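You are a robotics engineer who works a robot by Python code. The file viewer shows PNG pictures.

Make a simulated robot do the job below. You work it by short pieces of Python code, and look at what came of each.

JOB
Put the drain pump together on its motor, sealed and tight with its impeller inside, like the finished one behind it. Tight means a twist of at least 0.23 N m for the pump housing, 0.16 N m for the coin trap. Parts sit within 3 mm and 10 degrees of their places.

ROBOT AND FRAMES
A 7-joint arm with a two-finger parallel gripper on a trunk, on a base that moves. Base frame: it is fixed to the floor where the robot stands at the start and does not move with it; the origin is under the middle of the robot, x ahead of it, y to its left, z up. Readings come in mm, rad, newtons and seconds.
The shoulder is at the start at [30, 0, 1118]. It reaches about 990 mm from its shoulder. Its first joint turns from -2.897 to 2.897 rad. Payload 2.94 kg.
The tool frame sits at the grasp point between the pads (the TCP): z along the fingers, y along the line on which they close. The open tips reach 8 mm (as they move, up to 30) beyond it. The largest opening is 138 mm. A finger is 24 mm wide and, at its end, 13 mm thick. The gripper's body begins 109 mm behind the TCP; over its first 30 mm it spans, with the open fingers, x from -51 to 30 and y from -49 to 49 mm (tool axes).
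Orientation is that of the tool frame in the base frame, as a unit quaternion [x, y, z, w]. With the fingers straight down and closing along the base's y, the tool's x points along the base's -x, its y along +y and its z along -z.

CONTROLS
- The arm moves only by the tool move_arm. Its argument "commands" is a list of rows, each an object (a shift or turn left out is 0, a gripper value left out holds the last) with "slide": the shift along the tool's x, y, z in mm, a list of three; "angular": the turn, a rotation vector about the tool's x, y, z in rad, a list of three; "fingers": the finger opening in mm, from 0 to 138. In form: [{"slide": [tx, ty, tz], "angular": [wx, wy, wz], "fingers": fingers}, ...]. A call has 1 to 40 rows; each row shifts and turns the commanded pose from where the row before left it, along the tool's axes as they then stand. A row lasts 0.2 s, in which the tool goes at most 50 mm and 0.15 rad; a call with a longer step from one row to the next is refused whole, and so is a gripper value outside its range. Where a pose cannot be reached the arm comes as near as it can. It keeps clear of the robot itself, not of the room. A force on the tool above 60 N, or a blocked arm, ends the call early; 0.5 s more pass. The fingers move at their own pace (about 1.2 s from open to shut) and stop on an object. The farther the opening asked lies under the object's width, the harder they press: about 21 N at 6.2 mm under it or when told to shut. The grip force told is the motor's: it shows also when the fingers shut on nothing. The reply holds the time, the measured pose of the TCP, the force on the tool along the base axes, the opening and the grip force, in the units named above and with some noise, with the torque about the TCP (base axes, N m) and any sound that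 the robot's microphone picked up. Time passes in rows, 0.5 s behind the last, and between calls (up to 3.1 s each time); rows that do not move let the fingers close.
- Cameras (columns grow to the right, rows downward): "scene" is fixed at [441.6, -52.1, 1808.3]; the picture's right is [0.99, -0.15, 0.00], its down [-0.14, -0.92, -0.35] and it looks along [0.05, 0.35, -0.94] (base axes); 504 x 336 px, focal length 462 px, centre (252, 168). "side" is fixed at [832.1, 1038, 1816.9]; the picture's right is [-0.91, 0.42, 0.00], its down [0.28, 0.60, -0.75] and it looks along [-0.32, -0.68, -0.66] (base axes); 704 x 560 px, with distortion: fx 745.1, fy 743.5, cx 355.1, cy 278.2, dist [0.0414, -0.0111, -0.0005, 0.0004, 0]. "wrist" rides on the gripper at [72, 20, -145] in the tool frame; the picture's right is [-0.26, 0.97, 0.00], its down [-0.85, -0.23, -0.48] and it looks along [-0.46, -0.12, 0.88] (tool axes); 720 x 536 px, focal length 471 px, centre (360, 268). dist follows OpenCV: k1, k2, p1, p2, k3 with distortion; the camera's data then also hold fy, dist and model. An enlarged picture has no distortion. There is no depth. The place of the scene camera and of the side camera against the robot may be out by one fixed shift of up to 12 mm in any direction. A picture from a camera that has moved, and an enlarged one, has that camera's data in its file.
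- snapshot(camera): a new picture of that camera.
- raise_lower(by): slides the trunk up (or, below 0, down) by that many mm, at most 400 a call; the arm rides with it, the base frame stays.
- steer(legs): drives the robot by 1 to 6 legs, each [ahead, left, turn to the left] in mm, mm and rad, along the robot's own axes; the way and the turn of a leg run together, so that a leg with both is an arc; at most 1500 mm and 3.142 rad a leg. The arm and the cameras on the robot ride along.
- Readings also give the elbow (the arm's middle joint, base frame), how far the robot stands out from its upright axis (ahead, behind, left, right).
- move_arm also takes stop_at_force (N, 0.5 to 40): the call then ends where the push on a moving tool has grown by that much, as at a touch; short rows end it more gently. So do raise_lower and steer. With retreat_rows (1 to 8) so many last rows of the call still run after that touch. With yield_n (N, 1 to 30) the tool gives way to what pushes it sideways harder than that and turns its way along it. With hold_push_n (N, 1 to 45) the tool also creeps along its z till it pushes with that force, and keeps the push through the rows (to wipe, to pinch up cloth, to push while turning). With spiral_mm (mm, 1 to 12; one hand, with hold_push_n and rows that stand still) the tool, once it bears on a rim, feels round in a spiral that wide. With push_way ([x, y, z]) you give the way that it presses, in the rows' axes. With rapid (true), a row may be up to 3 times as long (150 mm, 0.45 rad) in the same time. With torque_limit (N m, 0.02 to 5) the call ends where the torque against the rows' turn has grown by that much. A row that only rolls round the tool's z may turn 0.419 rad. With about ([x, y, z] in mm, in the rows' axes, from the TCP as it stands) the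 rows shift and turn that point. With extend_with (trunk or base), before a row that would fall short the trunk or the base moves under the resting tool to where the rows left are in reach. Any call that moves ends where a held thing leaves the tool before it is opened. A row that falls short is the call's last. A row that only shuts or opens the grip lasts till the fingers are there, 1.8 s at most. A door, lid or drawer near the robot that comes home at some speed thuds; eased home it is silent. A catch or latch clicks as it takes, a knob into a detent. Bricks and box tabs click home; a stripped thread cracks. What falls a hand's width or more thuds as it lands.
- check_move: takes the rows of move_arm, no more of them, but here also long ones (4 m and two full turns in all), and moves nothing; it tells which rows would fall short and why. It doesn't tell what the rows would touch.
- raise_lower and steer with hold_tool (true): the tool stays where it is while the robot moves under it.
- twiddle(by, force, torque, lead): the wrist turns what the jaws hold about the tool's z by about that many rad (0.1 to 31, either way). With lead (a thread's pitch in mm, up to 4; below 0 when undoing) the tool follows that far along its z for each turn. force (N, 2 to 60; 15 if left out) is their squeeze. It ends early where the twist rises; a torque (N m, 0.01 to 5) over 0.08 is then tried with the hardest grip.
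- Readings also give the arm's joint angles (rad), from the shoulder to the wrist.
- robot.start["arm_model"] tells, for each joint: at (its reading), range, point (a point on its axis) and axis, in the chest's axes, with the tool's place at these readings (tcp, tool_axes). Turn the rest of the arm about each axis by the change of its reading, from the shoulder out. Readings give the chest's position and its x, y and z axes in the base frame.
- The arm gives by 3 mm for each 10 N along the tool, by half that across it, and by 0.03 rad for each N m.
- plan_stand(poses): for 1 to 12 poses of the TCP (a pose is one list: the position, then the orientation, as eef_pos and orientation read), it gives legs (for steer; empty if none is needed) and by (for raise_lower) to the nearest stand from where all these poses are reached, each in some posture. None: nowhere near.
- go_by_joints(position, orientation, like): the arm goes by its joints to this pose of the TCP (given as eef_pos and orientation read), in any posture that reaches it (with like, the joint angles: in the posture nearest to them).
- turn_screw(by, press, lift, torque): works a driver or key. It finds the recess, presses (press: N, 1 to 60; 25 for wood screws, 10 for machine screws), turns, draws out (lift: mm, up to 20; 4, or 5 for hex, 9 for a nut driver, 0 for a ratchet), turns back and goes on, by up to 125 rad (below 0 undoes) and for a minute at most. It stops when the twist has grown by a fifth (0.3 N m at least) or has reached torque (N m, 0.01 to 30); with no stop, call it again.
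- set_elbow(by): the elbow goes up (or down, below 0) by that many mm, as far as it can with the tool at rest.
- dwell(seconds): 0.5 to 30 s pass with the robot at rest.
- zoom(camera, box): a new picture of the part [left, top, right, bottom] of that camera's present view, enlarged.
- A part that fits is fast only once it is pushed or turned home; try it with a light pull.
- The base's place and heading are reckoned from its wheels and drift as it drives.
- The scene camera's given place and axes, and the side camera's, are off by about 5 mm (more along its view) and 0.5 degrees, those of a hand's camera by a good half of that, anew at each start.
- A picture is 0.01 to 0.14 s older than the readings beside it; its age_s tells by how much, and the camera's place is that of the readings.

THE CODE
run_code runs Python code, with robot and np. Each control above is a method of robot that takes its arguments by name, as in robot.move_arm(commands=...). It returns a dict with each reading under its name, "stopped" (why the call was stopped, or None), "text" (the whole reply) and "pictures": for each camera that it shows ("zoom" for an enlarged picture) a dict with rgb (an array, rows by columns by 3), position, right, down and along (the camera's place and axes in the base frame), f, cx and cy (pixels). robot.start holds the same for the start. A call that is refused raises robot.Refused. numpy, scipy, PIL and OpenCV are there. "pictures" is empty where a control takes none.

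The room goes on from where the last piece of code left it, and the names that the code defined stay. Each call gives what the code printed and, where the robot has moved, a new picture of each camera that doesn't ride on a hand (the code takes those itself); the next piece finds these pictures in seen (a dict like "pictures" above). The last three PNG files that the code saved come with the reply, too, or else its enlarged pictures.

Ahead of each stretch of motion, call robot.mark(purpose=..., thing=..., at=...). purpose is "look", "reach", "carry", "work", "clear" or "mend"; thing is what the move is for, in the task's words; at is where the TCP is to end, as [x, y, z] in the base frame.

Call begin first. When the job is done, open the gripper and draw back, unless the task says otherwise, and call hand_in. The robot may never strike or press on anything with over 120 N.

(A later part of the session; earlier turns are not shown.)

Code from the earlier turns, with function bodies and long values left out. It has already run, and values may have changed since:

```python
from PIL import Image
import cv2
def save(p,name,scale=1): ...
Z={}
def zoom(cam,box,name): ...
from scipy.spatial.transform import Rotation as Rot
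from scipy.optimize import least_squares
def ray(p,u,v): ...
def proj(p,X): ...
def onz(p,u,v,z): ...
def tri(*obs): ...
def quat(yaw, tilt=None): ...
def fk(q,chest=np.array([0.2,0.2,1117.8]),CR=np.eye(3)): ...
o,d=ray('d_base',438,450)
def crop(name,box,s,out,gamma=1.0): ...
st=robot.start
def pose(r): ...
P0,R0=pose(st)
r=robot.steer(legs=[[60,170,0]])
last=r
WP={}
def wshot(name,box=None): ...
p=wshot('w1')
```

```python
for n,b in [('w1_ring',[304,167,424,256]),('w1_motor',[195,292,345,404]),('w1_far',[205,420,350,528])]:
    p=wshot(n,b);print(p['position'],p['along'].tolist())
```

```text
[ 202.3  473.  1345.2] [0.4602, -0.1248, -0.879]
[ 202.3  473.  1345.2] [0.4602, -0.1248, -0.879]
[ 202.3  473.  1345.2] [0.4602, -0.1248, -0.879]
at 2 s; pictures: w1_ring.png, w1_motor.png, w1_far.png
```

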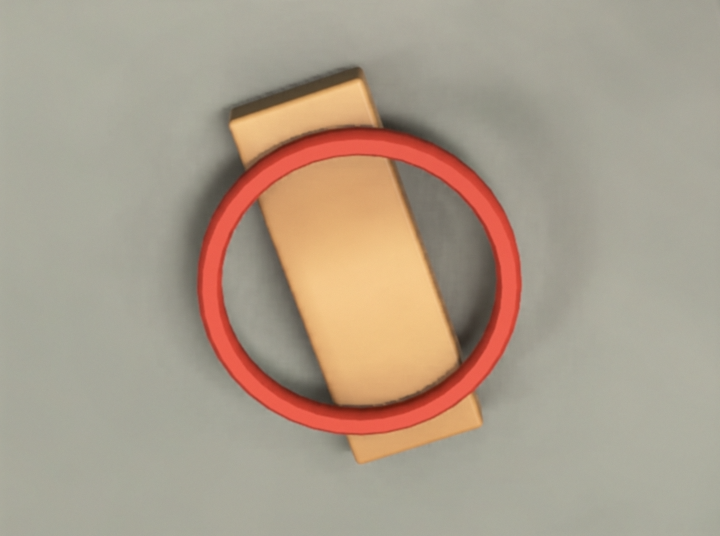

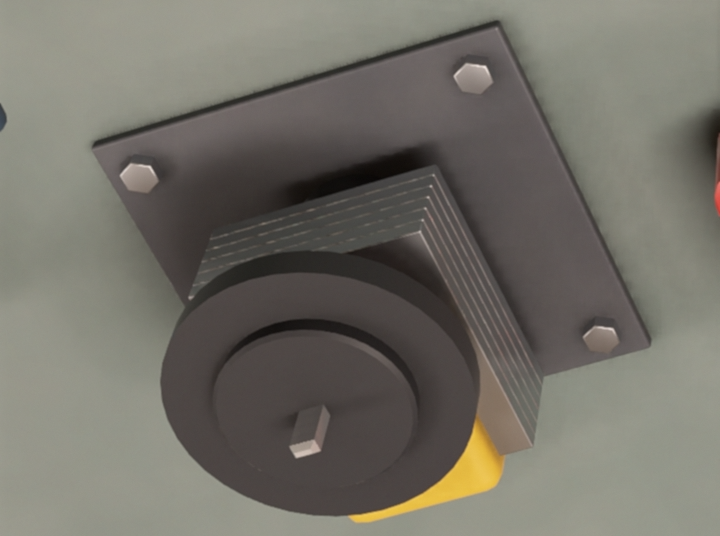

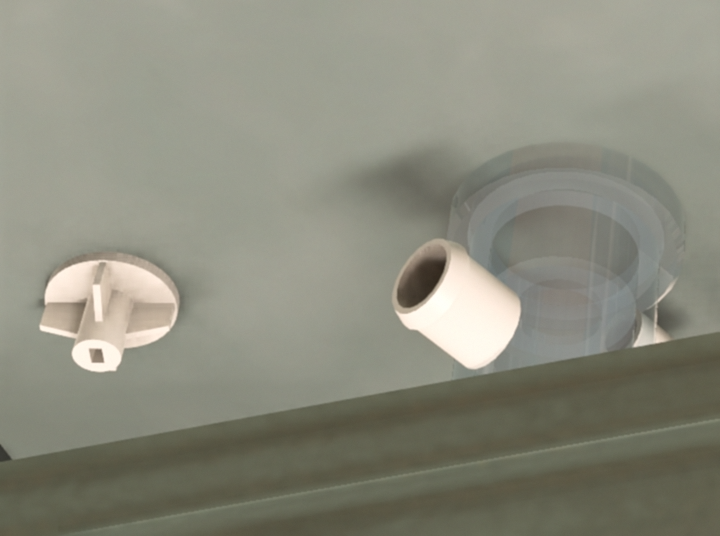

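```python
pts={
'b-+':[('s_motor',155.5,118),('d_motor',539.5,374),('w_motor',463.5,81),('w1_motor',473,78.5)],
'b--':[('s_motor',189.5,271.5),('w_motor',114.5,180.5),('w1_motor',138.5,178.5)],
'b++':[('s_motor',306,88),('d_motor',275.5,487.5),('w_motor',542.5,337),('w1_motor',600.5,338.5)],
'b+-':[('s_motor',345,240.5),('d_motor',135,277.5)],
'shaft':[('s_motor',239.5,127.5),('d_motor',353,129),('w_motor',366,456),('w1_motor',304,451)],
'trap':[('s_trap',256.5,157.5),('d_trap',351,172),('w_trap',340,365)],
'ring':[('s_ring',247,163.5),('d_ring',338,279),('w1_ring',359.5,281)],
'imp':[('s_imp',261.5,158),('d_hous',242.5,65),('w1_far',96.5,356)],
'htop':[('s_hous',280,119),('d_hous',320,260)],
'inlet':[('s_hous',136,222),('w1_far',420,277)],
}
def grp(n): return {'s':'s','d':'d'}.get(n[0],n.split('_')[0])
def corr(p,c):
    q=dict(p);R=Rot.from_rotvec(c[3:6]).as_matrix()
    q['position']=np.array(p['position'])+c[:3]
    for k in('right','down','along'): q[k]=R@np.array(p[k])
    return q
G=['s','d','w','w1'];sig={'s':(12,.01),'d':(12,.01),'w':(4,.006),'w1':(1.5,.004)}
K=list(pts)
def res(x):
    C={g:x[6*i:6*i+6] for i,g in enumerate(G)};X=x[6*len(G):].reshape(-1,3);out=[]
    for k,Xk in zip(K,X):
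        for n,u,v in pts[k]: out+=list((proj(corr(Z[n],C[grp(n)]),Xk)-[u,v])/(3 if k in('trap',) else 1))
    for g in G: out+=list(C[g][:3]/sig[g][0])+list(C[g][3:]/sig[g][1])
    out+=list((C['w'][3:]-C['w1'][3:])/.002)+[(C['w'][2]-C['w1'][2])/.7]
    zb=X[:4,2];out+=list((zb-zb.mean())/.1)
    return np.array(out)
x0=np.r_[np.zeros(6*len(G)),np.ravel([tri(*pts[k])[0] for k in K])]
s=least_squares(res,x0);print(s.cost)
for i,g in enumerate(G): print(g,s.x[6*i:6*i+3],np.degrees(s.x[6*i+3:6*i+6]))
for k,X in zip(K,s.x[6*len(G):].reshape(-1,3)): print(k,X)
CC={g:s.x[6*i:6*i+6] for i,g in enumerate(G)}
def cam(n): return corr(Z[n],CC[grp(n)])
zr=s.x[6*len(G):].reshape(-1,3)[K.index('ring')][2]
for u,v in [(229,123),(363,78),(483,425),(358,464)]: print(onz(cam('w1_ring'),u,v,zr-2))
a=[onz(cam('w1_ring'),u,281,zr) for u in (198,222,497,521)];print(np.linalg.norm(a[0]-a[3]),np.linalg.norm(a[1]-a[2]))
```

```text
5.3071391502116505
s [-3.13 -4.32  8.55] [0.26 0.12 0.7 ]
d [-2.94 -7.   -6.59] [-0.03 -0.25 -0.32]
w [ 1.01 -2.4   0.08] [ 0.04  0.04 -0.04]
w1 [-0.05  0.51 -0.04] [ 0.09  0.08 -0.03]
b-+ [474.16 319.87 883.93]
b-- [480.51 229.62 883.96]
b++ [559.47 325.67 883.96]
b+- [565.7  235.34 883.95]
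shaft [512.22 277.2  962.27]
trap [487.35 123.51 938.82]
ring [380.82 429.62 885.49]
imp [740.83 123.69 897.16]
htop [746.06 264.86 952.46]
inlet [696.88 243.45 927.82]
[348.07 415.5  883.49]
[346.4  439.5  883.49]
[414.12 443.76 883.49]
[415.73 420.13 883.49]
56.19186196145637 47.84136852665084
at 2 s; pictures: none, as the robot has not moved
```

```python
from scipy.spatial.transform import Slerp
from scipy.interpolate import PchipInterpolator
def Ry(yaw): return Rot.from_quat(quat(yaw)).as_matrix()
def yaw_of(R): return np.arctan2(-R[1,0],-R[0,0])
cmdP=np.array([274.9,453.4,1199.7]);cmdYaw=0.001;cmdW=138.
LOG=[]
def plan(way,yaw=None,w=None,step=40,wspan=(0,1),yspan=(0,1),nmin=1,astep=.13):
    way=np.atleast_2d(np.array(way,float));pts_=np.vstack([cmdP,way])
    yaw=cmdYaw if yaw is None else yaw
    seg=np.r_[0,np.cumsum(np.linalg.norm(np.diff(pts_,axis=0),axis=1)+1e-6)]
    f=PchipInterpolator(seg/seg[-1],pts_)
    for n in range(nmin,41):
        t=np.linspace(0,1,n+1);s=t if n<3 else .45*t+.55*(t*t*(3-2*t))
        P=f(np.clip(s,0,1));Y=cmdYaw+(yaw-cmdYaw)*np.clip((s-yspan[0])/(yspan[1]-yspan[0]),0,1)
        if np.linalg.norm(np.diff(P,axis=0),axis=1).max()<=step and np.abs(np.diff(Y)).max()<=astep: break
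    rows=[]
    for i in range(n):
        row={'slide':(Ry(Y[i]).T@(P[i+1]-P[i])).tolist(),'angular':[0,0,-(Y[i+1]-Y[i])]}
        if w is not None: row['fingers']=float(cmdW+(w-cmdW)*np.clip((s[i+1]-wspan[0])/(wspan[1]-wspan[0]),0,1))
        rows.append(row)
    return rows,P[-1],yaw,(cmdW if w is None else w)
def report(r):
    global last
    last=r;P,R=pose(r);LOG.append((cmdP.copy(),cmdYaw,r))
    print(r['text']);
    print(' cmd',cmdP,round(cmdYaw,3),'| meas-cmd',P-cmdP,'yaw',round(yaw_of(R),3),'z axis',R[:,2].round(4).tolist(),'| stopped:',r['stopped'])
    print(' fk',fk(r['joint angles'],np.array(r['chest position']),np.array(r['chest axes']).T)[0])
def go(way,yaw=None,w=None,step=40,wspan=(0,1),yspan=(0,1),nmin=1,extra=[],astep=.13,**kw):
    global cmdP,cmdYaw,cmdW
    rows,P,Y,W=plan(way,yaw,w,step,wspan,yspan,nmin,astep)
    r=robot.move_arm(commands=rows+extra,**kw)
    cmdP,cmdYaw,cmdW=P,Y,W
    if r['stopped']: cmdP=pose(r)[0]
    report(r);return r
T=[380.8,429.6,962]
rows=plan([[365,432,1050],T],yaw=.066,w=72)[0];print(len(rows),robot.check_move(commands=rows)['text'])
robot.mark(purpose='reach',thing='seal ring',at=T)
r=go([[365,432,1050],T],yaw=.066,w=72)
p=wshot('w2');print(p['position'])
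```

```text
9 every row is in reach
time: 4.6
eef_pos: [381.0, 430.1, 961.0]
orientation: [-0.034, 0.999, -0.001, -0.001]
force: [0.4, 0.7, -0.1]
ft_torque: [0.02, -0.01, 0.04]
gripper_width: 71.7
grasp_force: 0.0
joint angles: [-0.873, 0.244, -0.166, 2.126, 0.058, 0.778, 0.604]
elbow: [173.5, 261.0, 1460.0]
joints allow a turn about the tool's z of: [3.316, -3.84]
trunk travel left (down, up): [-338.0, 115.0]
robot x, y, heading: [60.6, 170.2, 0.002]
stands out: [375.0, 283.0, 316.0, 283.0]
chest position: [61.2, 172.4, 1117.4]
chest axes: [[1.0, 0.001, 0.0001], [-0.001, 1.0, 0.0001], [-0.0001, -0.0001, 1.0]]
 cmd [380.8 429.6 962. ] 0.066 | meas-cmd [ 0.2  0.5 -1. ] yaw 0.068 z axis [-0.0019, -0.0021, -1.0] | stopped: None
 fk [381.38 429.55 960.56]
[ 308.4  444.6 1105.1]
at 5 s; pictures: scene, side, w2.png
```

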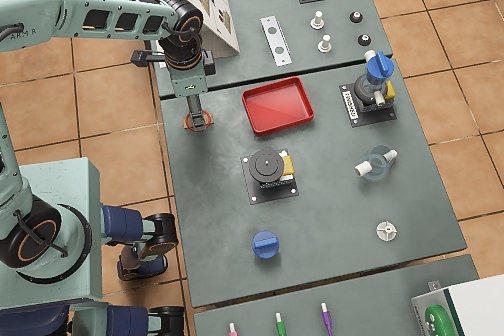

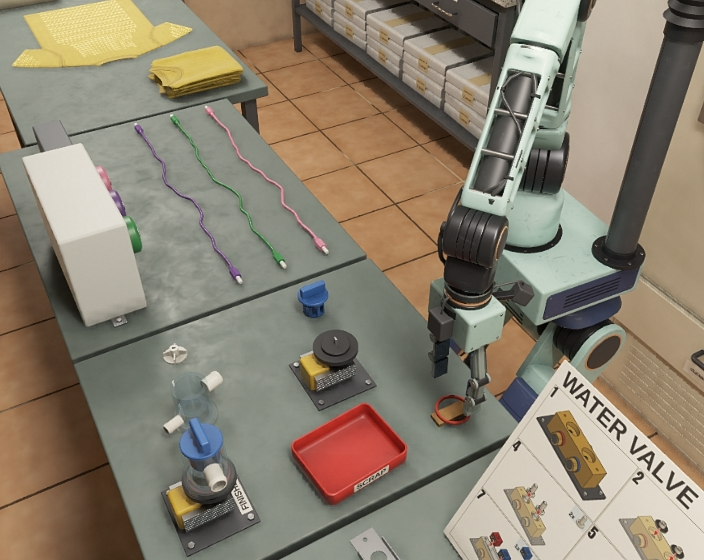

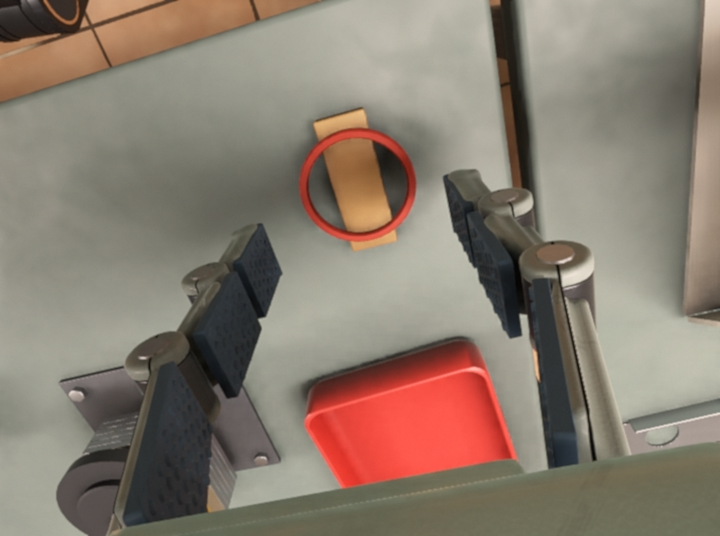

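```python
wshot('w2_ring',[240,95,480,274]);wshot('w2_tips',[230,130,490,324]);
zoom('side',[395,345,512,438],'d_r2')
```

```text
d_r2 (563, 704, 3) {'position': array([ 832.1, 1038. , 1816.9]), 'right': array([-0.91,  0.42,  0.  ]), 'down': array([ 0.28,  0.6 , -0.75]), 'along': array([-0.32, -0.68, -0.66]), 'f': 4493.2, 'cx': -240.3, 'cy': -401.9, 'age_s': 0.041}
at 5 s; pictures: w2_ring.png, w2_tips.png, d_r2.png
```

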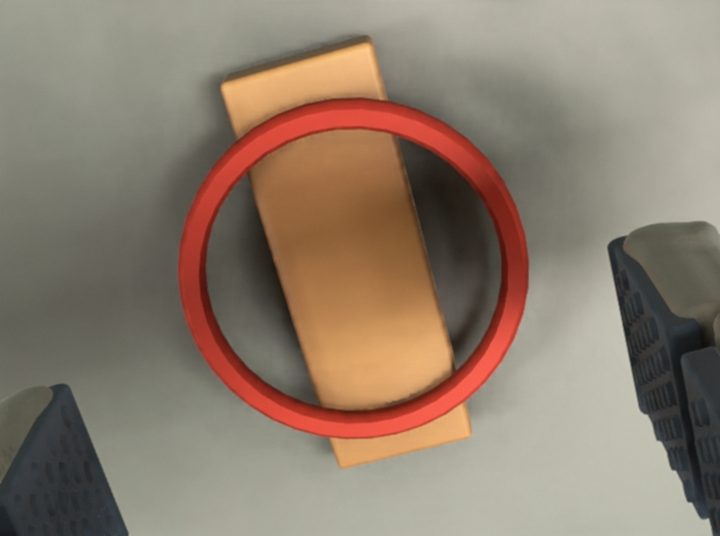

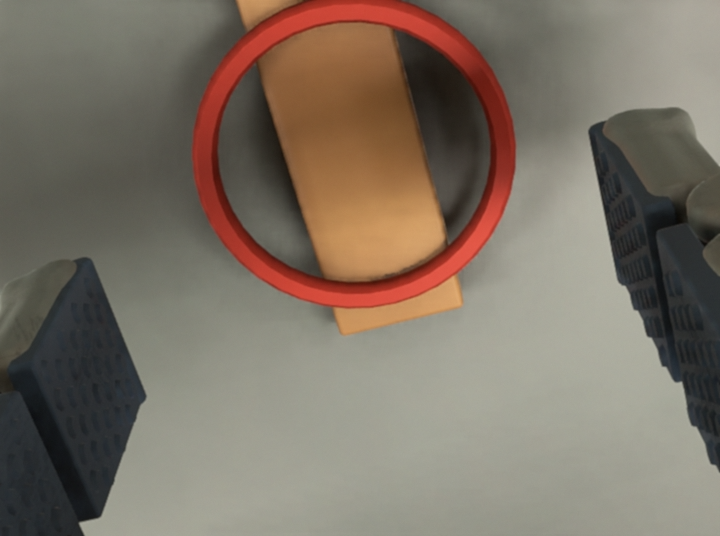

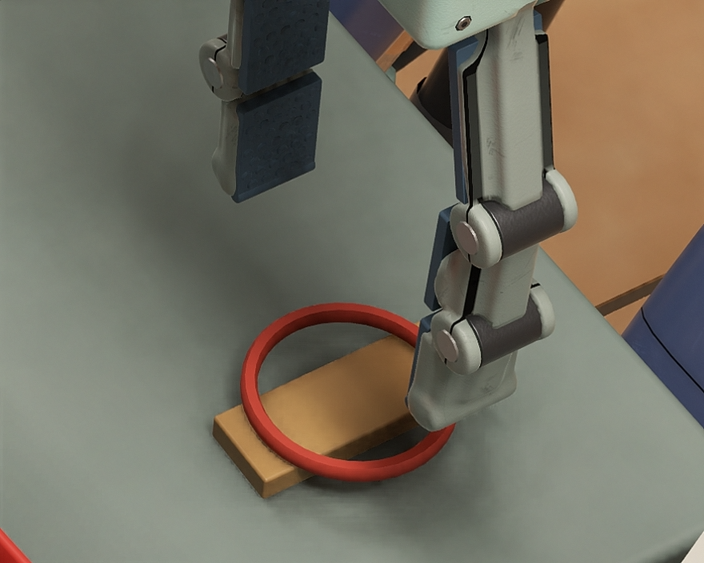

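```python
from scipy.ndimage import map_coordinates, gaussian_filter
HE_p=np.array([72.,20,-145]);al=np.array([-.4592,-.1244,.8796]);al/=np.linalg.norm(al)
ri=np.array([-.2615,.9652,0]);ri-=al*(ri@al);ri/=np.linalg.norm(ri);dn=np.cross(al,ri);HE_R=np.c_[ri,dn,al]
PAR={};PRI={};TERMS={}
def par(k,v,sig=None):
    PAR[k]=np.atleast_1d(np.array(v,float))
    if sig is not None: PRI[k]=(PAR[k].copy(),np.array(sig,float))
def RV(v): return cv2.Rodrigues(np.array(v,float))[0]
ST={}
def station(g,name,r,sp=.45,sr=.0015):
    p=Z[name];Rc=np.c_[p['right'],p['down'],p['along']];Ra=Rc@HE_R.T
    Pb,Rb=pose(r);R=Rot.from_matrix([Ra,Rb]).mean().as_matrix()
    Pa=np.array(p['position'])-Ra@HE_p
    ST[g]=((Pa+Pb)/2,R);par('st_'+g,np.zeros(6),np.r_[np.ones(3)*sp,np.ones(3)*sr])
    print(g,'cam-derived',Pa,'read',Pb,'rot diff',Rot.from_matrix(Ra@Rb.T).as_rotvec().round(4).tolist())
def tool(g,V=None):
    V=V or PAR;c=V['st_'+g];return ST[g][0]+c[:3],RV(c[3:])@ST[g][1]
def cam(n,V=None):
    V=V or PAR;g=grp(n);p=Z[n]
    q={'f':p['f'],'cx':p['cx'],'cy':p['cy']}
    if g in 'sd':
        c=V['cam_'+g];R=RV(c[3:]);q['position']=np.array(p['position'])+c[:3]
        for k in('right','down','along'): q[k]=R@np.array(p[k])
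        return q
    P,R=tool(g,V);h=V['he'];Rc=R@RV(h[3:])@HE_R
    q.update(position=P+R@(HE_p+h[:3]),right=Rc[:,0],down=Rc[:,1],along=Rc[:,2]);return q
def rays(c,uv):
    uv=np.atleast_2d(uv);d=c['along']+np.outer((uv[:,0]-c['cx'])/c['f'],c['right'])+np.outer((uv[:,1]-c['cy'])/c['f'],c['down'])
    return c['position'],d/np.linalg.norm(d,axis=1)[:,None]
def solve(free=None,terms=None,verbose=True):
    free=free or list(PAR);terms=terms or list(TERMS)
    idx=np.cumsum([0]+[len(PAR[k]) for k in free])
    def un(x):
        V=dict(PAR)
        for i,k in enumerate(free): V[k]=x[idx[i]:idx[i+1]]
        return V
    def f(x):
        V=un(x);return np.concatenate([np.ravel(TERMS[t](V)) for t in terms]+[np.ravel((V[k]-PRI[k][0])/PRI[k][1]) for k in free if k in PRI])
    s=least_squares(f,np.concatenate([PAR[k] for k in free]),loss='soft_l1',f_scale=2,x_scale='jac',max_nfev=40)
    PAR.update(un(s.x));sd=np.sqrt(np.diag(np.linalg.pinv(s.jac.T@s.jac)))
    global SD;SD={k:sd[idx[i]:idx[i+1]] for i,k in enumerate(free)}
    if verbose: print('cost',s.cost,{t:round(float(np.sqrt(np.mean(np.square(TERMS[t](PAR))))),1) for t in terms})
def addpt(k,obs,s=1.):
    if k not in PAR: par(k,tri(*obs)[0])
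    for n,u,v in obs: TERMS[k+'@'+n]=lambda V,n=n,u=u,v=v:(proj(cam(n,V),V[k])-[u,v])/s
par('cam_s',np.zeros(6),[12]*3+[.01]*3);par('cam_d',np.zeros(6),[12]*3+[.01]*3);par('he',np.zeros(6),[2.5]*3+[.005]*3)
station('w','w0',st,sp=np.array([4,4,.5]),sr=np.array([.0015,.0015,.005]))
r1={'eef_pos':[275.3,454.2,1199.2],'orientation':[-0.001,1,0,0]};station('w1','w1',r1);station('w2','w2',last)
for k in pts:
    if k!='ring': addpt(k,pts[k],3 if k=='trap' else 1)
addpt('b--',[('w2',76.5,396)],.7);addpt('b++',[('w2',260.5,461)],.7)
TERMS['flat']=lambda V:(lambda z:(z-z.mean())/.1)(np.array([V[k][2] for k in('b--','b-+','b+-','b++')]))
def addtips(g,w,obs,key,s=2.5):
    def f(V):
        P,R=tool(g,V);return np.array([(proj(cam(n,V),P+R@np.array([sx*V['hw'][0],sy*(w/2+V['gap'][0]),V[key][0]]))-[u,v])/s for n,sx,sy,u,v in obs])
    TERMS['tips@'+g]=f
par('hw',11.8,.4);par('gap',.2,.4);par('tip138',8,.4);par('tip72',25)
addtips('w',138.1,[('w_tipL',1,1,236,100),('w_tipL',-1,1,268,485),('w_tipR',1,-1,298,94),('w_tipR',-1,-1,459,412),('d_fing',-1,-1,119,273),('d_fing',1,-1,192,254)],'tip138')
addtips('w2',71.8,[('w2_tips',1,1,588,128),('w2_tips',-1,1,618,285),('w2_tips',1,-1,91,258),('w2_tips',-1,-1,146.5,398),('d_r2',-1,-1,237,203),('d_r2',1,-1,316,169)],'tip72',1.5)
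def circ(c,r,a,R=None):
    d=r*np.c_[np.cos(a),np.sin(a),0*a]
    return np.array(c)+(d if R is None else d@R.T)
def ring_edges(n,c,Rr=26,t=2,N=48,span=1.5):
    im=Z[n]['rgb'].astype(float);red=gaussian_filter((im[...,0]-im[...,1])/(im.sum(2)+20),.8)
    a=np.linspace(0,2*np.pi,N,endpoint=False);cm=cam(n);out=[]
    p0=proj(cm,circ(c,Rr,a))
    for sg in(1,-1):
        p1=proj(cm,circ(c,Rr+sg*(t+span+.6),a))
        for A,B in zip(p0,p1):
            s=np.linspace(0,1,80);L=A+np.outer(s,B-A);v=map_coordinates(red,[L[:,1]-.5,L[:,0]-.5],order=1,cval=np.nan)
            if np.isnan(v).any() or v[:15].mean()<.22 or v[-8:].mean()>v[:15].mean()-.12: continue
            g=-np.gradient(v);i=g.argmax();sl=slice(max(i-6,0),i+7);wv=np.clip(g[sl]-.4*g[i],0,None)
            out.append(A+(B-A)*(s[sl]@wv/wv.sum()))
    return np.array(out)
def tordist(cm,uv,c,Rr,Rm=None):
    o,d=rays(cm,uv)
    if Rm is not None: o=Rm.T@(o-c);d=d@Rm;c=np.zeros(3)
    X=o+d*((c[2]-o[2])/d[:,2])[:,None]
    for it in range(4):
        e=X[:,:2]-c[:2];C=np.c_[c[:2]+Rr*e/np.linalg.norm(e,axis=1)[:,None],np.full(len(e),c[2])]
        X=o+d*np.sum((C-o)*d,1)[:,None]
    return np.linalg.norm(X-C,axis=1)
solve()
par('ring',[380.8,429.6,885.5]);par('ringR',[26,2.05])
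for it in range(2):
  for n in['s_ring','d_ring','w_ring','w1_ring','w2_ring']:
    E=ring_edges(n,PAR['ring'],*PAR['ringR'])
    TERMS['ring@'+n]=lambda V,n=n,E=E:(tordist(cam(n,V),E,V['ring'],V['ringR'][0])-V['ringR'][1])/.3
  solve(verbose=it==1)
for k in PAR: print(k,PAR[k].round(4).tolist(),SD[k])
```

```text
w cam-derived [ 214.15  280.27 1199.12] read [ 214.1  280.6 1200. ] rot diff [0.0012, 0.0009, -0.0014]
w1 cam-derived [ 274.47  452.93 1200.29] read [ 275.3  454.2 1199.2] rot diff [-0.0008, -0.0011, -0.0015]
w2 cam-derived [381.1  429.11 959.89] read [381.  430.1 961. ] rot diff [-0.0004, 0.0014, -0.001]
cost 8.147466360040042 {'b-+@s_motor': 0.3, 'b-+@d_motor': 0.1, 'b-+@w_motor': 0.4, 'b-+@w1_motor': 0.3, 'b--@s_motor': 0.2, 'b--@w_motor': 0.2, 'b--@w1_motor': 0.3, 'b++@s_motor': 0.2, 'b++@d_motor': 0.1, 'b++@w_motor': 0.1, 'b++@w1_motor': 0.2, 'b+-@s_motor': 0.2, 'b+-@d_motor': 0.2, 'shaft@s_motor': 0.1, 'shaft@d_motor': 0.1, 'shaft@w_motor': 0.4, 'shaft@w1_motor': 0.5, 'trap@s_trap': 0.2, 'trap@d_trap': 0.5, 'trap@w_trap': 0.4, 'imp@s_imp': 0.2, 'imp@d_hous': 0.3, 'imp@w1_far': 0.2, 'htop@s_hous': 0.0, 'htop@d_hous': 0.0, 'inlet@s_hous': 0.2, 'inlet@w1_far': 0.2, 'b--@w2': 0.2, 'b++@w2': 0.1, 'flat': 0.1, 'tips@w': 0.6, 'tips@w2': 0.5}
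cost 58.301490830616224 {'b-+@s_motor': 0.4, 'b-+@d_motor': 0.5, 'b-+@w_motor': 0.8, 'b-+@w1_motor': 0.3, 'b--@s_motor': 0.3, 'b--@w_motor': 0.2, 'b--@w1_motor': 0.4, 'b++@s_motor': 0.7, 'b++@d_motor': 0.5, 'b++@w_motor': 0.2, 'b++@w1_motor': 0.3, 'b+-@s_motor': 0.2, 'b+-@d_motor': 0.1, 'shaft@s_motor': 0.3, 'shaft@d_motor': 0.1, 'shaft@w_motor': 0.4, 'shaft@w1_motor': 0.4, 'trap@s_trap': 0.2, 'trap@d_trap': 0.7, 'trap@w_trap': 0.6, 'imp@s_imp': 0.4, 'imp@d_hous': 0.2, 'imp@w1_far': 0.4, 'htop@s_hous': 0.4, 'htop@d_hous': 0.3, 'inlet@s_hous': 0.2, 'inlet@w1_far': 0.2, 'b--@w2': 0.2, 'b++@w2': 0.4, 'flat': 0.0, 'tips@w': 0.6, 'tips@w2': 0.5, 'ring@s_ring': 0.6, 'ring@d_ring': 0.5, 'ring@w_ring': 0.4, 'ring@w1_ring': 0.4, 'ring@w2_ring': 0.5}
cam_s [-5.3124, -8.5953, 3.386, 0.0119, 0.0034, 0.01] [3.51 3.23 2.65 0.   0.   0.  ]
cam_d [-0.7185, -7.8765, -14.4341, -0.0042, 0.0024, -0.0067] [3.28 3.07 3.1  0.   0.   0.  ]
he [0.1448, 0.5271, -1.1283, -0.0001, 0.0037, 0.003] [0.35 0.38 0.57 0.   0.   0.  ]
st_w [-0.0373, -1.3136, 0.0901, -0.0004, -0.0005, -0.0007] [0.65 0.81 0.42 0.   0.   0.  ]
st_w1 [-0.0529, -0.1132, -0.0596, 0.0003, 0.0011, -0.0003] [0.39 0.4  0.39 0.   0.   0.  ]
st_w2 [0.0617, 0.1528, -0.0006, -0.0002, -0.0001, 0.0002] [0.4  0.4  0.42 0.   0.   0.  ]
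b-+ [471.1661, 320.1911, 885.9938] [0.6  0.58 0.9 ]
b-- [477.3368, 230.3322, 886.0001] [0.66 0.71 0.9 ]
b++ [556.0159, 325.8655, 885.992] [0.74 0.65 0.9 ]
b+- [562.1674, 235.8963, 885.9966] [0.82 0.84 0.9 ]
shaft [509.3844, 277.6629, 963.7341] [0.65 0.62 0.82]
trap [484.1482, 124.33, 940.699] [0.91 1.   1.2 ]
imp [736.2008, 124.455, 898.1859] [1.21 1.13 1.22]
htop [742.0883, 265.0246, 952.5905] [1.11 0.98 1.13]
inlet [692.9558, 243.666, 928.7431] [1.07 0.9  1.1 ]
hw [12.0883] [0.07]
gap [0.3194] [0.15]
tip138 [8.0178] [0.4]
tip72 [27.4903] [0.51]
ring [378.8619, 429.491, 888.915] [0.47 0.44 0.78]
ringR [25.8433, 2.335] [0.06 0.02]
at 5 s; pictures: none, as the robot has not moved
```

```python
def tipz(w): return 30-71+np.sqrt(71**2-(w/2-17.5)**2)
cmdP=tool('w2')[0].copy();cmdYaw=yaw_of(tool('w2')[1]);print(cmdP,cmdYaw)
T=[378.9,429.5,915.9]
robot.mark(purpose='reach',thing='seal ring',at=T)
r=go(T,w=65,step=15)
wshot('w3');station('w3','w3',r);wshot('w3_ring',[240,135,480,314]);zoom('side',[395,355,512,448],'d_r3')
```

```text
[381.11 429.76 960.45] 0.0677659481293753
time: 5.8
eef_pos: [379.6, 430.9, 917.6]
orientation: [-0.034, 0.999, -0.001, -0.001]
force: [0.2, 0.0, -0.3]
ft_torque: [-0.01, -0.02, 0.0]
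gripper_width: 65.8
grasp_force: 0.0
joint angles: [-0.862, 0.332, -0.15, 2.162, 0.08, 0.654, 0.59]
elbow: [190.1, 284.5, 1446.1]
joints allow a turn about the tool's z of: [3.316, -4.712]
trunk travel left (down, up): [-338.0, 115.0]
robot x, y, heading: [60.6, 170.2, 0.002]
stands out: [373.0, 283.0, 314.0, 283.0]
chest position: [61.4, 172.5, 1117.4]
chest axes: [[1.0, 0.001, -0.0001], [-0.001, 1.0, -0.0001], [0.0001, 0.0001, 1.0]]
 cmd [378.9 429.5 915.9] 0.068 | meas-cmd [0.7 1.4 1.7] yaw 0.068 z axis [-0.0019, -0.0021, -1.0] | stopped: None
 fk [380.09 430.83 917.19]
w3 cam-derived [379.81 430.67 917.79] read [379.6 430.9 917.6] rot diff [-0.0, -0.0, 0.0004]
d_r3 (563, 704, 3) {'position': array([ 832.1, 1038. , 1816.9]), 'right': array([-0.91,  0.42,  0.  ]), 'down': array([ 0.28,  0.6 , -0.75]), 'along': array([-0.32, -0.68, -0.66]), 'f': 4496.3, 'cx': -240.4, 'cy': -462.9, 'age_s': 0.037}
at 6 s; pictures: scene, side, w3.png, w3_ring.png, d_r3.png
```

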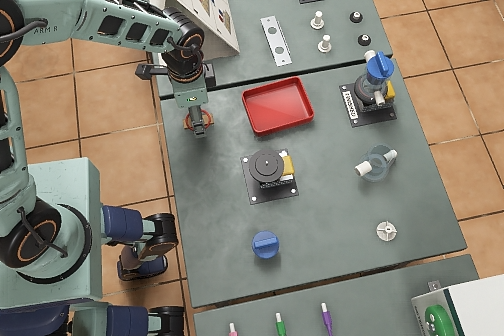

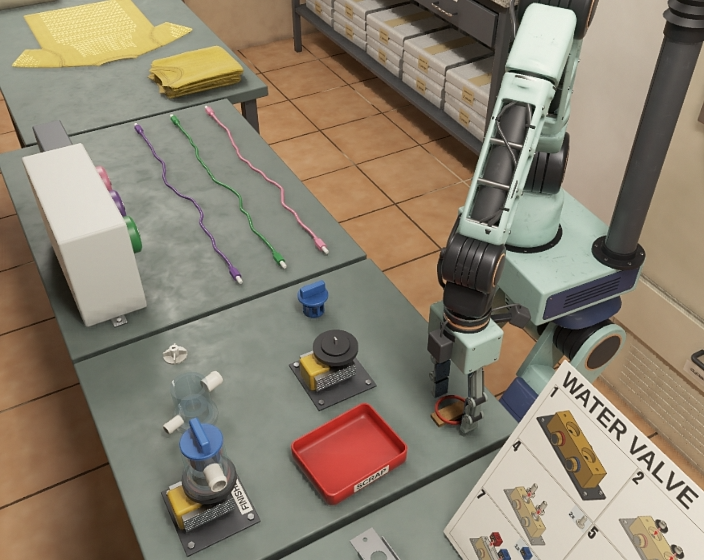

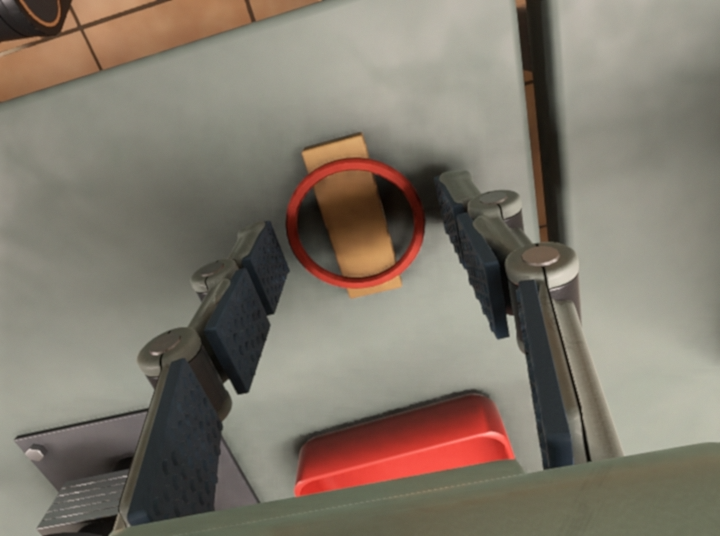

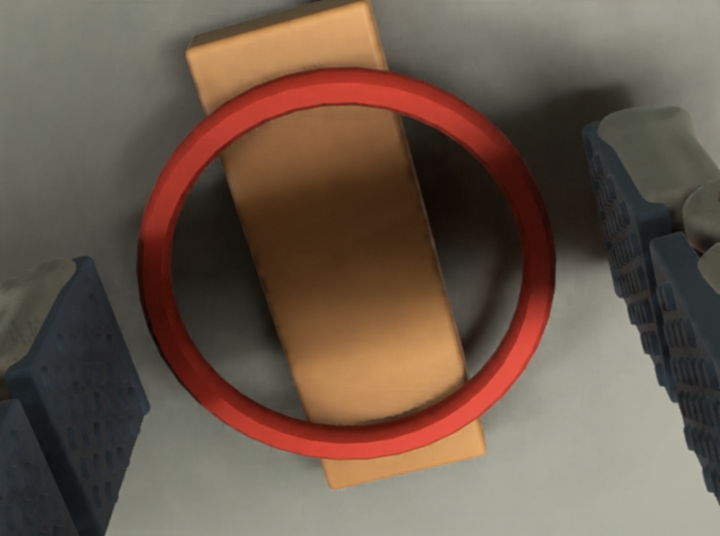

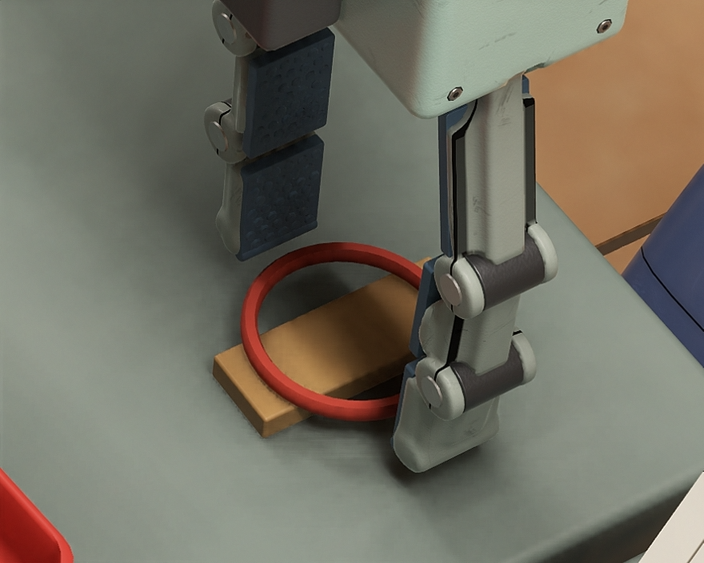

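```python
par('tip66',28.3)
addtips('w3',65.6,[('w3_ring',1,1,583,127),('w3_ring',-1,1,616,294),('w3_ring',1,-1,91,257),('w3_ring',-1,-1,150.5,409),('d_r3',-1,-1,241,261),('d_r3',1,-1,318,227)],'tip66',1.5)
def addring(n,key='ring'):
    E=ring_edges(n,PAR[key],*PAR['ringR'])
    TERMS[key+'@'+n]=lambda V,n=n,E=E:(tordist(cam(n,V),E,V[key],V['ringR'][0])-V['ringR'][1])/.3
    return E
addring('w3_ring');addpt('b--',[('w3',34.5,454)],.7)
solve(verbose=False);addring('w3_ring');solve(verbose=False)
for k in ['he','st_w3','ring','ringR','tip72','tip66','shaft']: print(k,PAR[k].round(4).tolist(),SD[k])
P,R=tool('w3');print('ring in tool',R.T@(PAR['ring']-P))
# motor circles
def overlay(n,curves,out,s=2,gamma=1.,box=None):
    im=cv2.resize(Z[n]['rgb'],None,fx=s,fy=s,interpolation=cv2.INTER_CUBIC)
    im=(255*(im/255.)**gamma).astype(np.uint8)
    for i,c in enumerate(curves):
        for u,v in proj(cam(n),c): cv2.circle(im,(int((u*s-.5)*16),int((v*s-.5)*16)),16,[(0,255,0),(255,255,0),(0,255,255),(255,0,255)][i%4],-1,cv2.LINE_AA,4)
    if box is not None: im=im[box[1]*s:box[3]*s,box[0]*s:box[2]*s]
    Image.fromarray(im).save(out)
crop('d_motor',(215,70,495,300),4,'c1.png',.6);crop('w1_motor',(150,240,490,530),3,'c2.png',.6);crop('s_motor',(160,65,320,220),6,'c3.png',.7)
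```

```text
he [0.3126, 0.613, -1.2676, 0.0001, 0.0031, 0.0031] [0.32 0.33 0.52 0.   0.   0.  ]
st_w3 [-0.3896, 0.0082, -0.0339, -0.0007, 0.0001, 0.0003] [0.35 0.31 0.35 0.   0.   0.  ]
ring [379.2673, 429.47, 888.7491] [0.37 0.32 0.63]
ringR [25.8803, 2.3297] [0.05 0.01]
tip72 [27.5499] [0.5]
tip66 [28.4921] [0.5]
shaft [509.8792, 277.4045, 963.6896] [0.54 0.5  0.71]
ring in tool [ 0.08 -1.24 28.91]
at 6 s; pictures: c1.png, c2.png, c3.png
```

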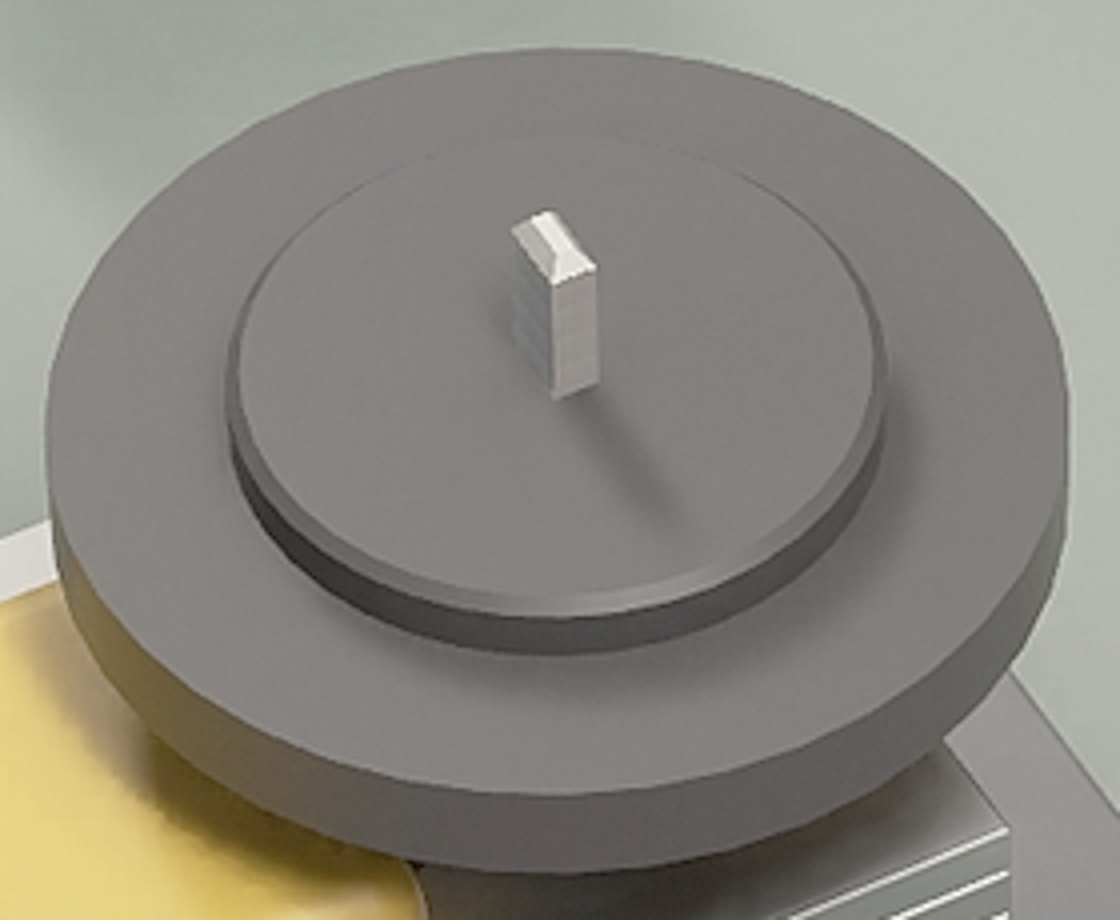

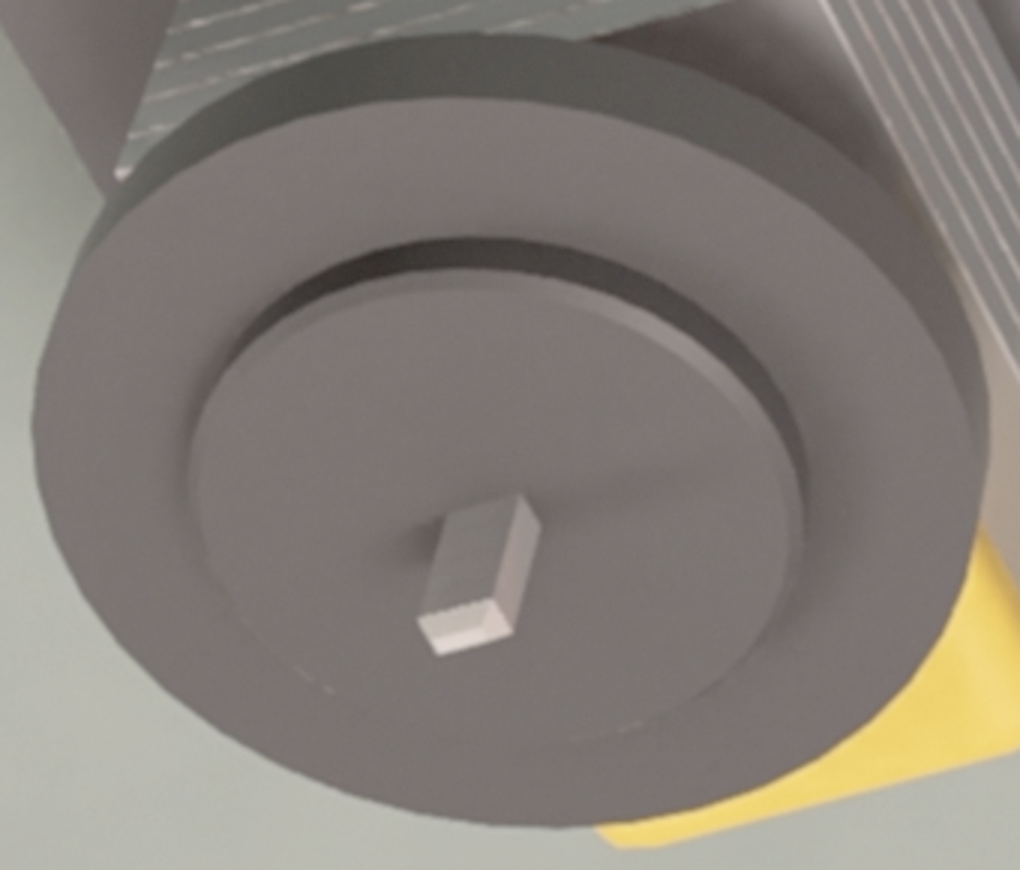

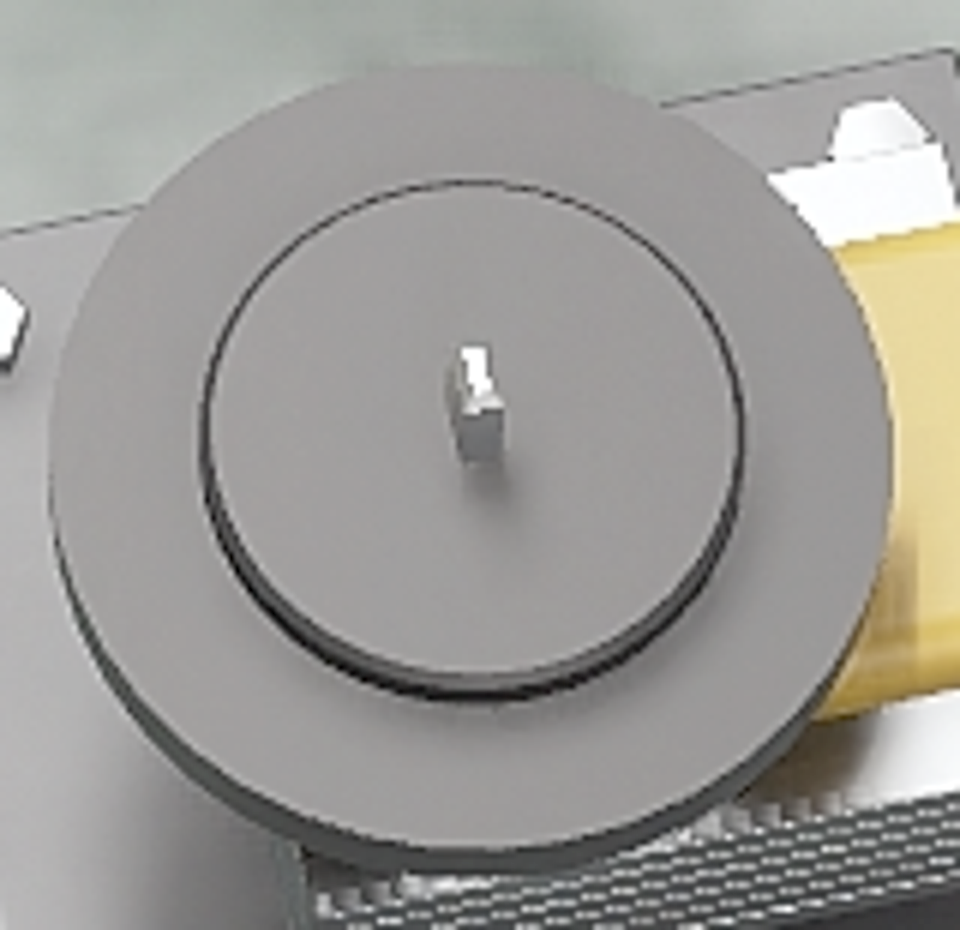

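```python
def edges(n,curve,span=4,thr=2.,sig=.7,sign=0):
    im=gaussian_filter(Z[n]['rgb'].astype(float)@[.3,.59,.11],sig);uv=proj(cam(n),curve)
    t=np.gradient(uv,axis=0);nr=np.c_[t[:,1],-t[:,0]];nr/=np.linalg.norm(nr,axis=1)[:,None];out=[]
    s=np.arange(-span,span+.01,.25)
    for A,N in zip(uv,nr):
        L=A+np.outer(s,N);v=map_coordinates(im,[L[:,1]-.5,L[:,0]-.5],order=1,cval=np.nan)
        if np.isnan(v).any(): continue
        g=np.gradient(v)*4;g=np.abs(g) if sign==0 else sign*g;i=g.argmax()
        if g[i]<thr or i<2 or i>len(s)-3: continue
        sl=slice(max(i-6,0),i+7);wv=np.clip(g[sl]-.5*g[i],0,None);out.append(A+N*(s[sl]@wv/wv.sum()))
    return np.array(out).reshape(-1,2)
def circres(cm,uv,c,r):
    o,d=rays(cm,uv);X=o+d*((c[2]-o[2])/d[:,2])[:,None];return np.linalg.norm(X[:,:2]-c[:2],axis=1)-r
def addcirc(n,ckey,key,arcs,span=3,s=.2,thr=2.,N=None):
    # circle key=(dz,r) over centre ckey; arcs in degrees, 0 = toward the camera
    c=PAR[ckey]+[0,0,PAR[key][0]];e=cam(n)['position']-c;a0=np.arctan2(e[1],e[0])
    E=np.vstack([edges(n,circ(c,PAR[key][1],a0+np.radians(np.linspace(a,b,max(4,int((b-a)/9))))),span,thr) for a,b in arcs])
    TERMS[key+'@'+n]=lambda V:circres(cam(n,V),E,V[ckey]+[0,0,V[key][0]],V[key][1])/s
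    return E
def tri2(*obs): return tri(*[(cam(n),u,v) for n,u,v in obs])
print(tri2(('d_motor',215+558/4,70+421/4),('s_motor',160+471/6,65+457/6),('w1_motor',150+507/3,240+462/3)))
print(tri2(('d_motor',215+556/4,70+365/4),('s_motor',160+473/6,65+430/6),('w1_motor',150+491/3,240+528/3)))
robot.mark(purpose='reach',thing='seal ring',at=[379.3,429.5,916])
cmdP=tool('w3')[0].copy()
r=go(cmdP+[0,-1.2,-1.7],w=61,extra=[{'fingers':51},{}])
wshot('w4');station('w4','w4',r);wshot('w4_ring',[240,135,480,314]);zoom('side',[395,355,512,448],'d_r4')
```

```text
(array([509.76, 277.24, 944.86]), array([0.1 , 0.12, 0.12]))
(array([510.02, 277.29, 951.27]), array([0.36, 0.19, 0.39]))
time: 7.1
eef_pos: [379.9, 429.6, 916.6]
orientation: [-0.034, 0.999, -0.001, -0.001]
force: [0.0, 0.2, -0.4]
mean force: [-0.34, 0.23, 0.05]
ft_torque: [0.03, 0.01, -0.03]
gripper_width: 56.0
grasp_force: 12.3
joint angles: [-0.859, 0.332, -0.15, 2.168, 0.08, 0.649, 0.586]
elbow: [190.6, 284.3, 1449.0]
joints allow a turn about the tool's z of: [3.316, -4.712]
trunk travel left (down, up): [-338.0, 115.0]
robot x, y, heading: [60.6, 170.2, 0.002]
stands out: [373.0, 283.0, 309.0, 283.0]
chest position: [61.3, 172.4, 1117.4]
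chest axes: [[1.0, 0.001, 0.0], [-0.001, 1.0, 0.0], [0.0, 0.0, 1.0]]
 cmd [379.32 429.6  915.96] 0.068 | meas-cmd [0.58 0.   0.64] yaw 0.068 z axis [-0.0019, -0.0021, -1.0] | stopped: None
 fk [379.51 428.56 915.82]
w4 cam-derived [378.63 429.72 916.63] read [379.9 429.6 916.6] rot diff [0.0018, 0.0006, 0.0004]
d_r4 (563, 704, 3) {'position': array([ 832.1, 1038. , 1816.9]), 'right': array([-0.91,  0.42,  0.  ]), 'down': array([ 0.28,  0.6 , -0.75]), 'along': array([-0.32, -0.68, -0.66]), 'f': 4496.3, 'cx': -240.4, 'cy': -462.9, 'age_s': 0.067}
at 7 s; pictures: scene, side, w4.png, w4_ring.png, d_r4.png
```

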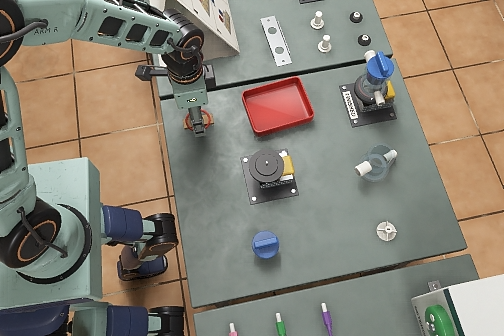

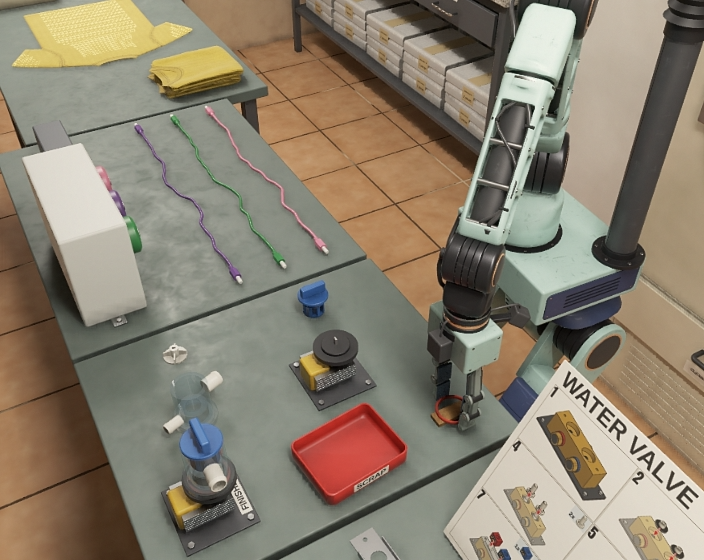

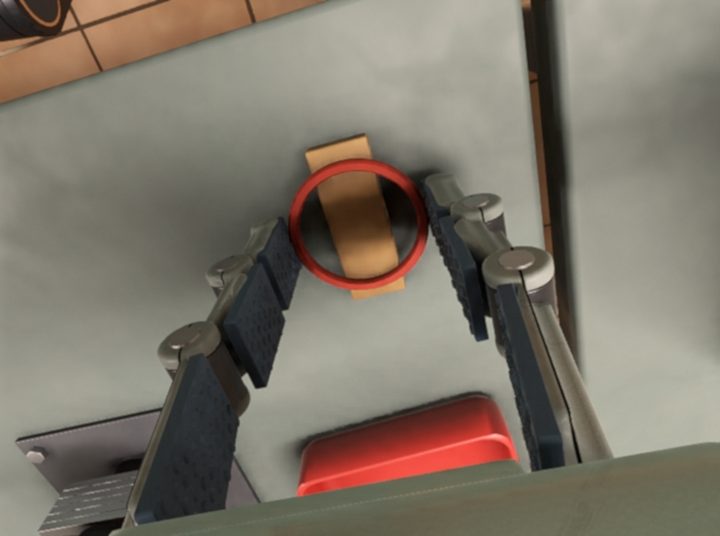

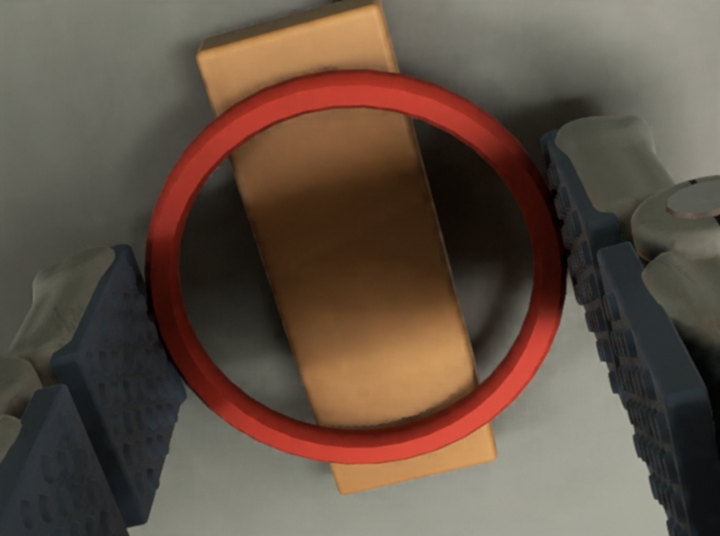

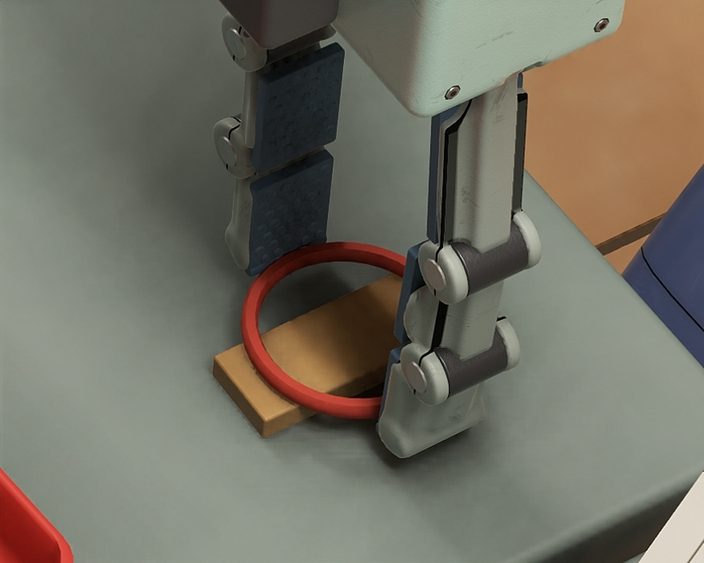

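```python
T=[509.8,277.3,1001]
robot.mark(purpose='carry',thing='seal ring',at=[509.8,277.3,975])
r=go([[380,429,950],[420,383,1012],[490,300,1014],T],step=30)
wshot('w5');station('w5','w5',r);wshot('w5_m',[215,100,505,316]);zoom('side',[277,290,394,383],'d_m5');zoom('scene',[225,135,309,191],'s_m5')
```

```text
time: 10.1
eef_pos: [509.3, 277.1, 1002.1]
orientation: [-0.034, 0.999, -0.001, 0.0]
force: [-0.1, 0.2, 0.8]
ft_torque: [0.01, -0.01, 0.02]
gripper_width: 54.5
grasp_force: 10.5
joint angles: [-0.553, 0.29, -0.361, 1.936, 0.126, 0.939, 0.065]
elbow: [209.4, 234.8, 1451.8]
joints allow a turn about the tool's z of: [3.84, -3.316]
trunk travel left (down, up): [-338.0, 115.0]
robot x, y, heading: [60.6, 170.2, 0.002]
stands out: [501.0, 283.0, 293.0, 283.0]
chest position: [61.2, 172.5, 1117.4]
chest axes: [[1.0, 0.001, 0.0001], [-0.001, 1.0, 0.0], [-0.0001, 0.0, 1.0]]
 cmd [ 509.8  277.3 1001. ] 0.068 | meas-cmd [-0.5 -0.2  1.1] yaw 0.068 z axis [0.0001, -0.002, -1.0] | stopped: None
 fk [ 509.64  276.53 1001.26]
w5 cam-derived [ 509.53  276.77 1001.35] read [ 509.3  277.1 1002.1] rot diff [0.0006, 0.0009, -0.0024]
d_m5 (563, 704, 3) {'position': array([ 832.1, 1038. , 1816.9]), 'right': array([-0.91,  0.42,  0.  ]), 'down': array([ 0.28,  0.6 , -0.75]), 'along': array([-0.32, -0.68, -0.66]), 'f': 4487.0, 'cx': 469.9, 'cy': -70.3, 'age_s': 0.059}
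s_m5 (336, 504, 3) {'position': array([ 441.6,  -52.1, 1808.3]), 'right': array([ 0.99, -0.15,  0.  ]), 'down': array([-0.14, -0.92, -0.35]), 'along': array([ 0.05,  0.35, -0.94]), 'f': 2769.5, 'cx': 162.0, 'cy': 198.0, 'age_s': 0.075}
at 10 s; pictures: scene, side, w5_m.png, d_m5.png, s_m5.png
```

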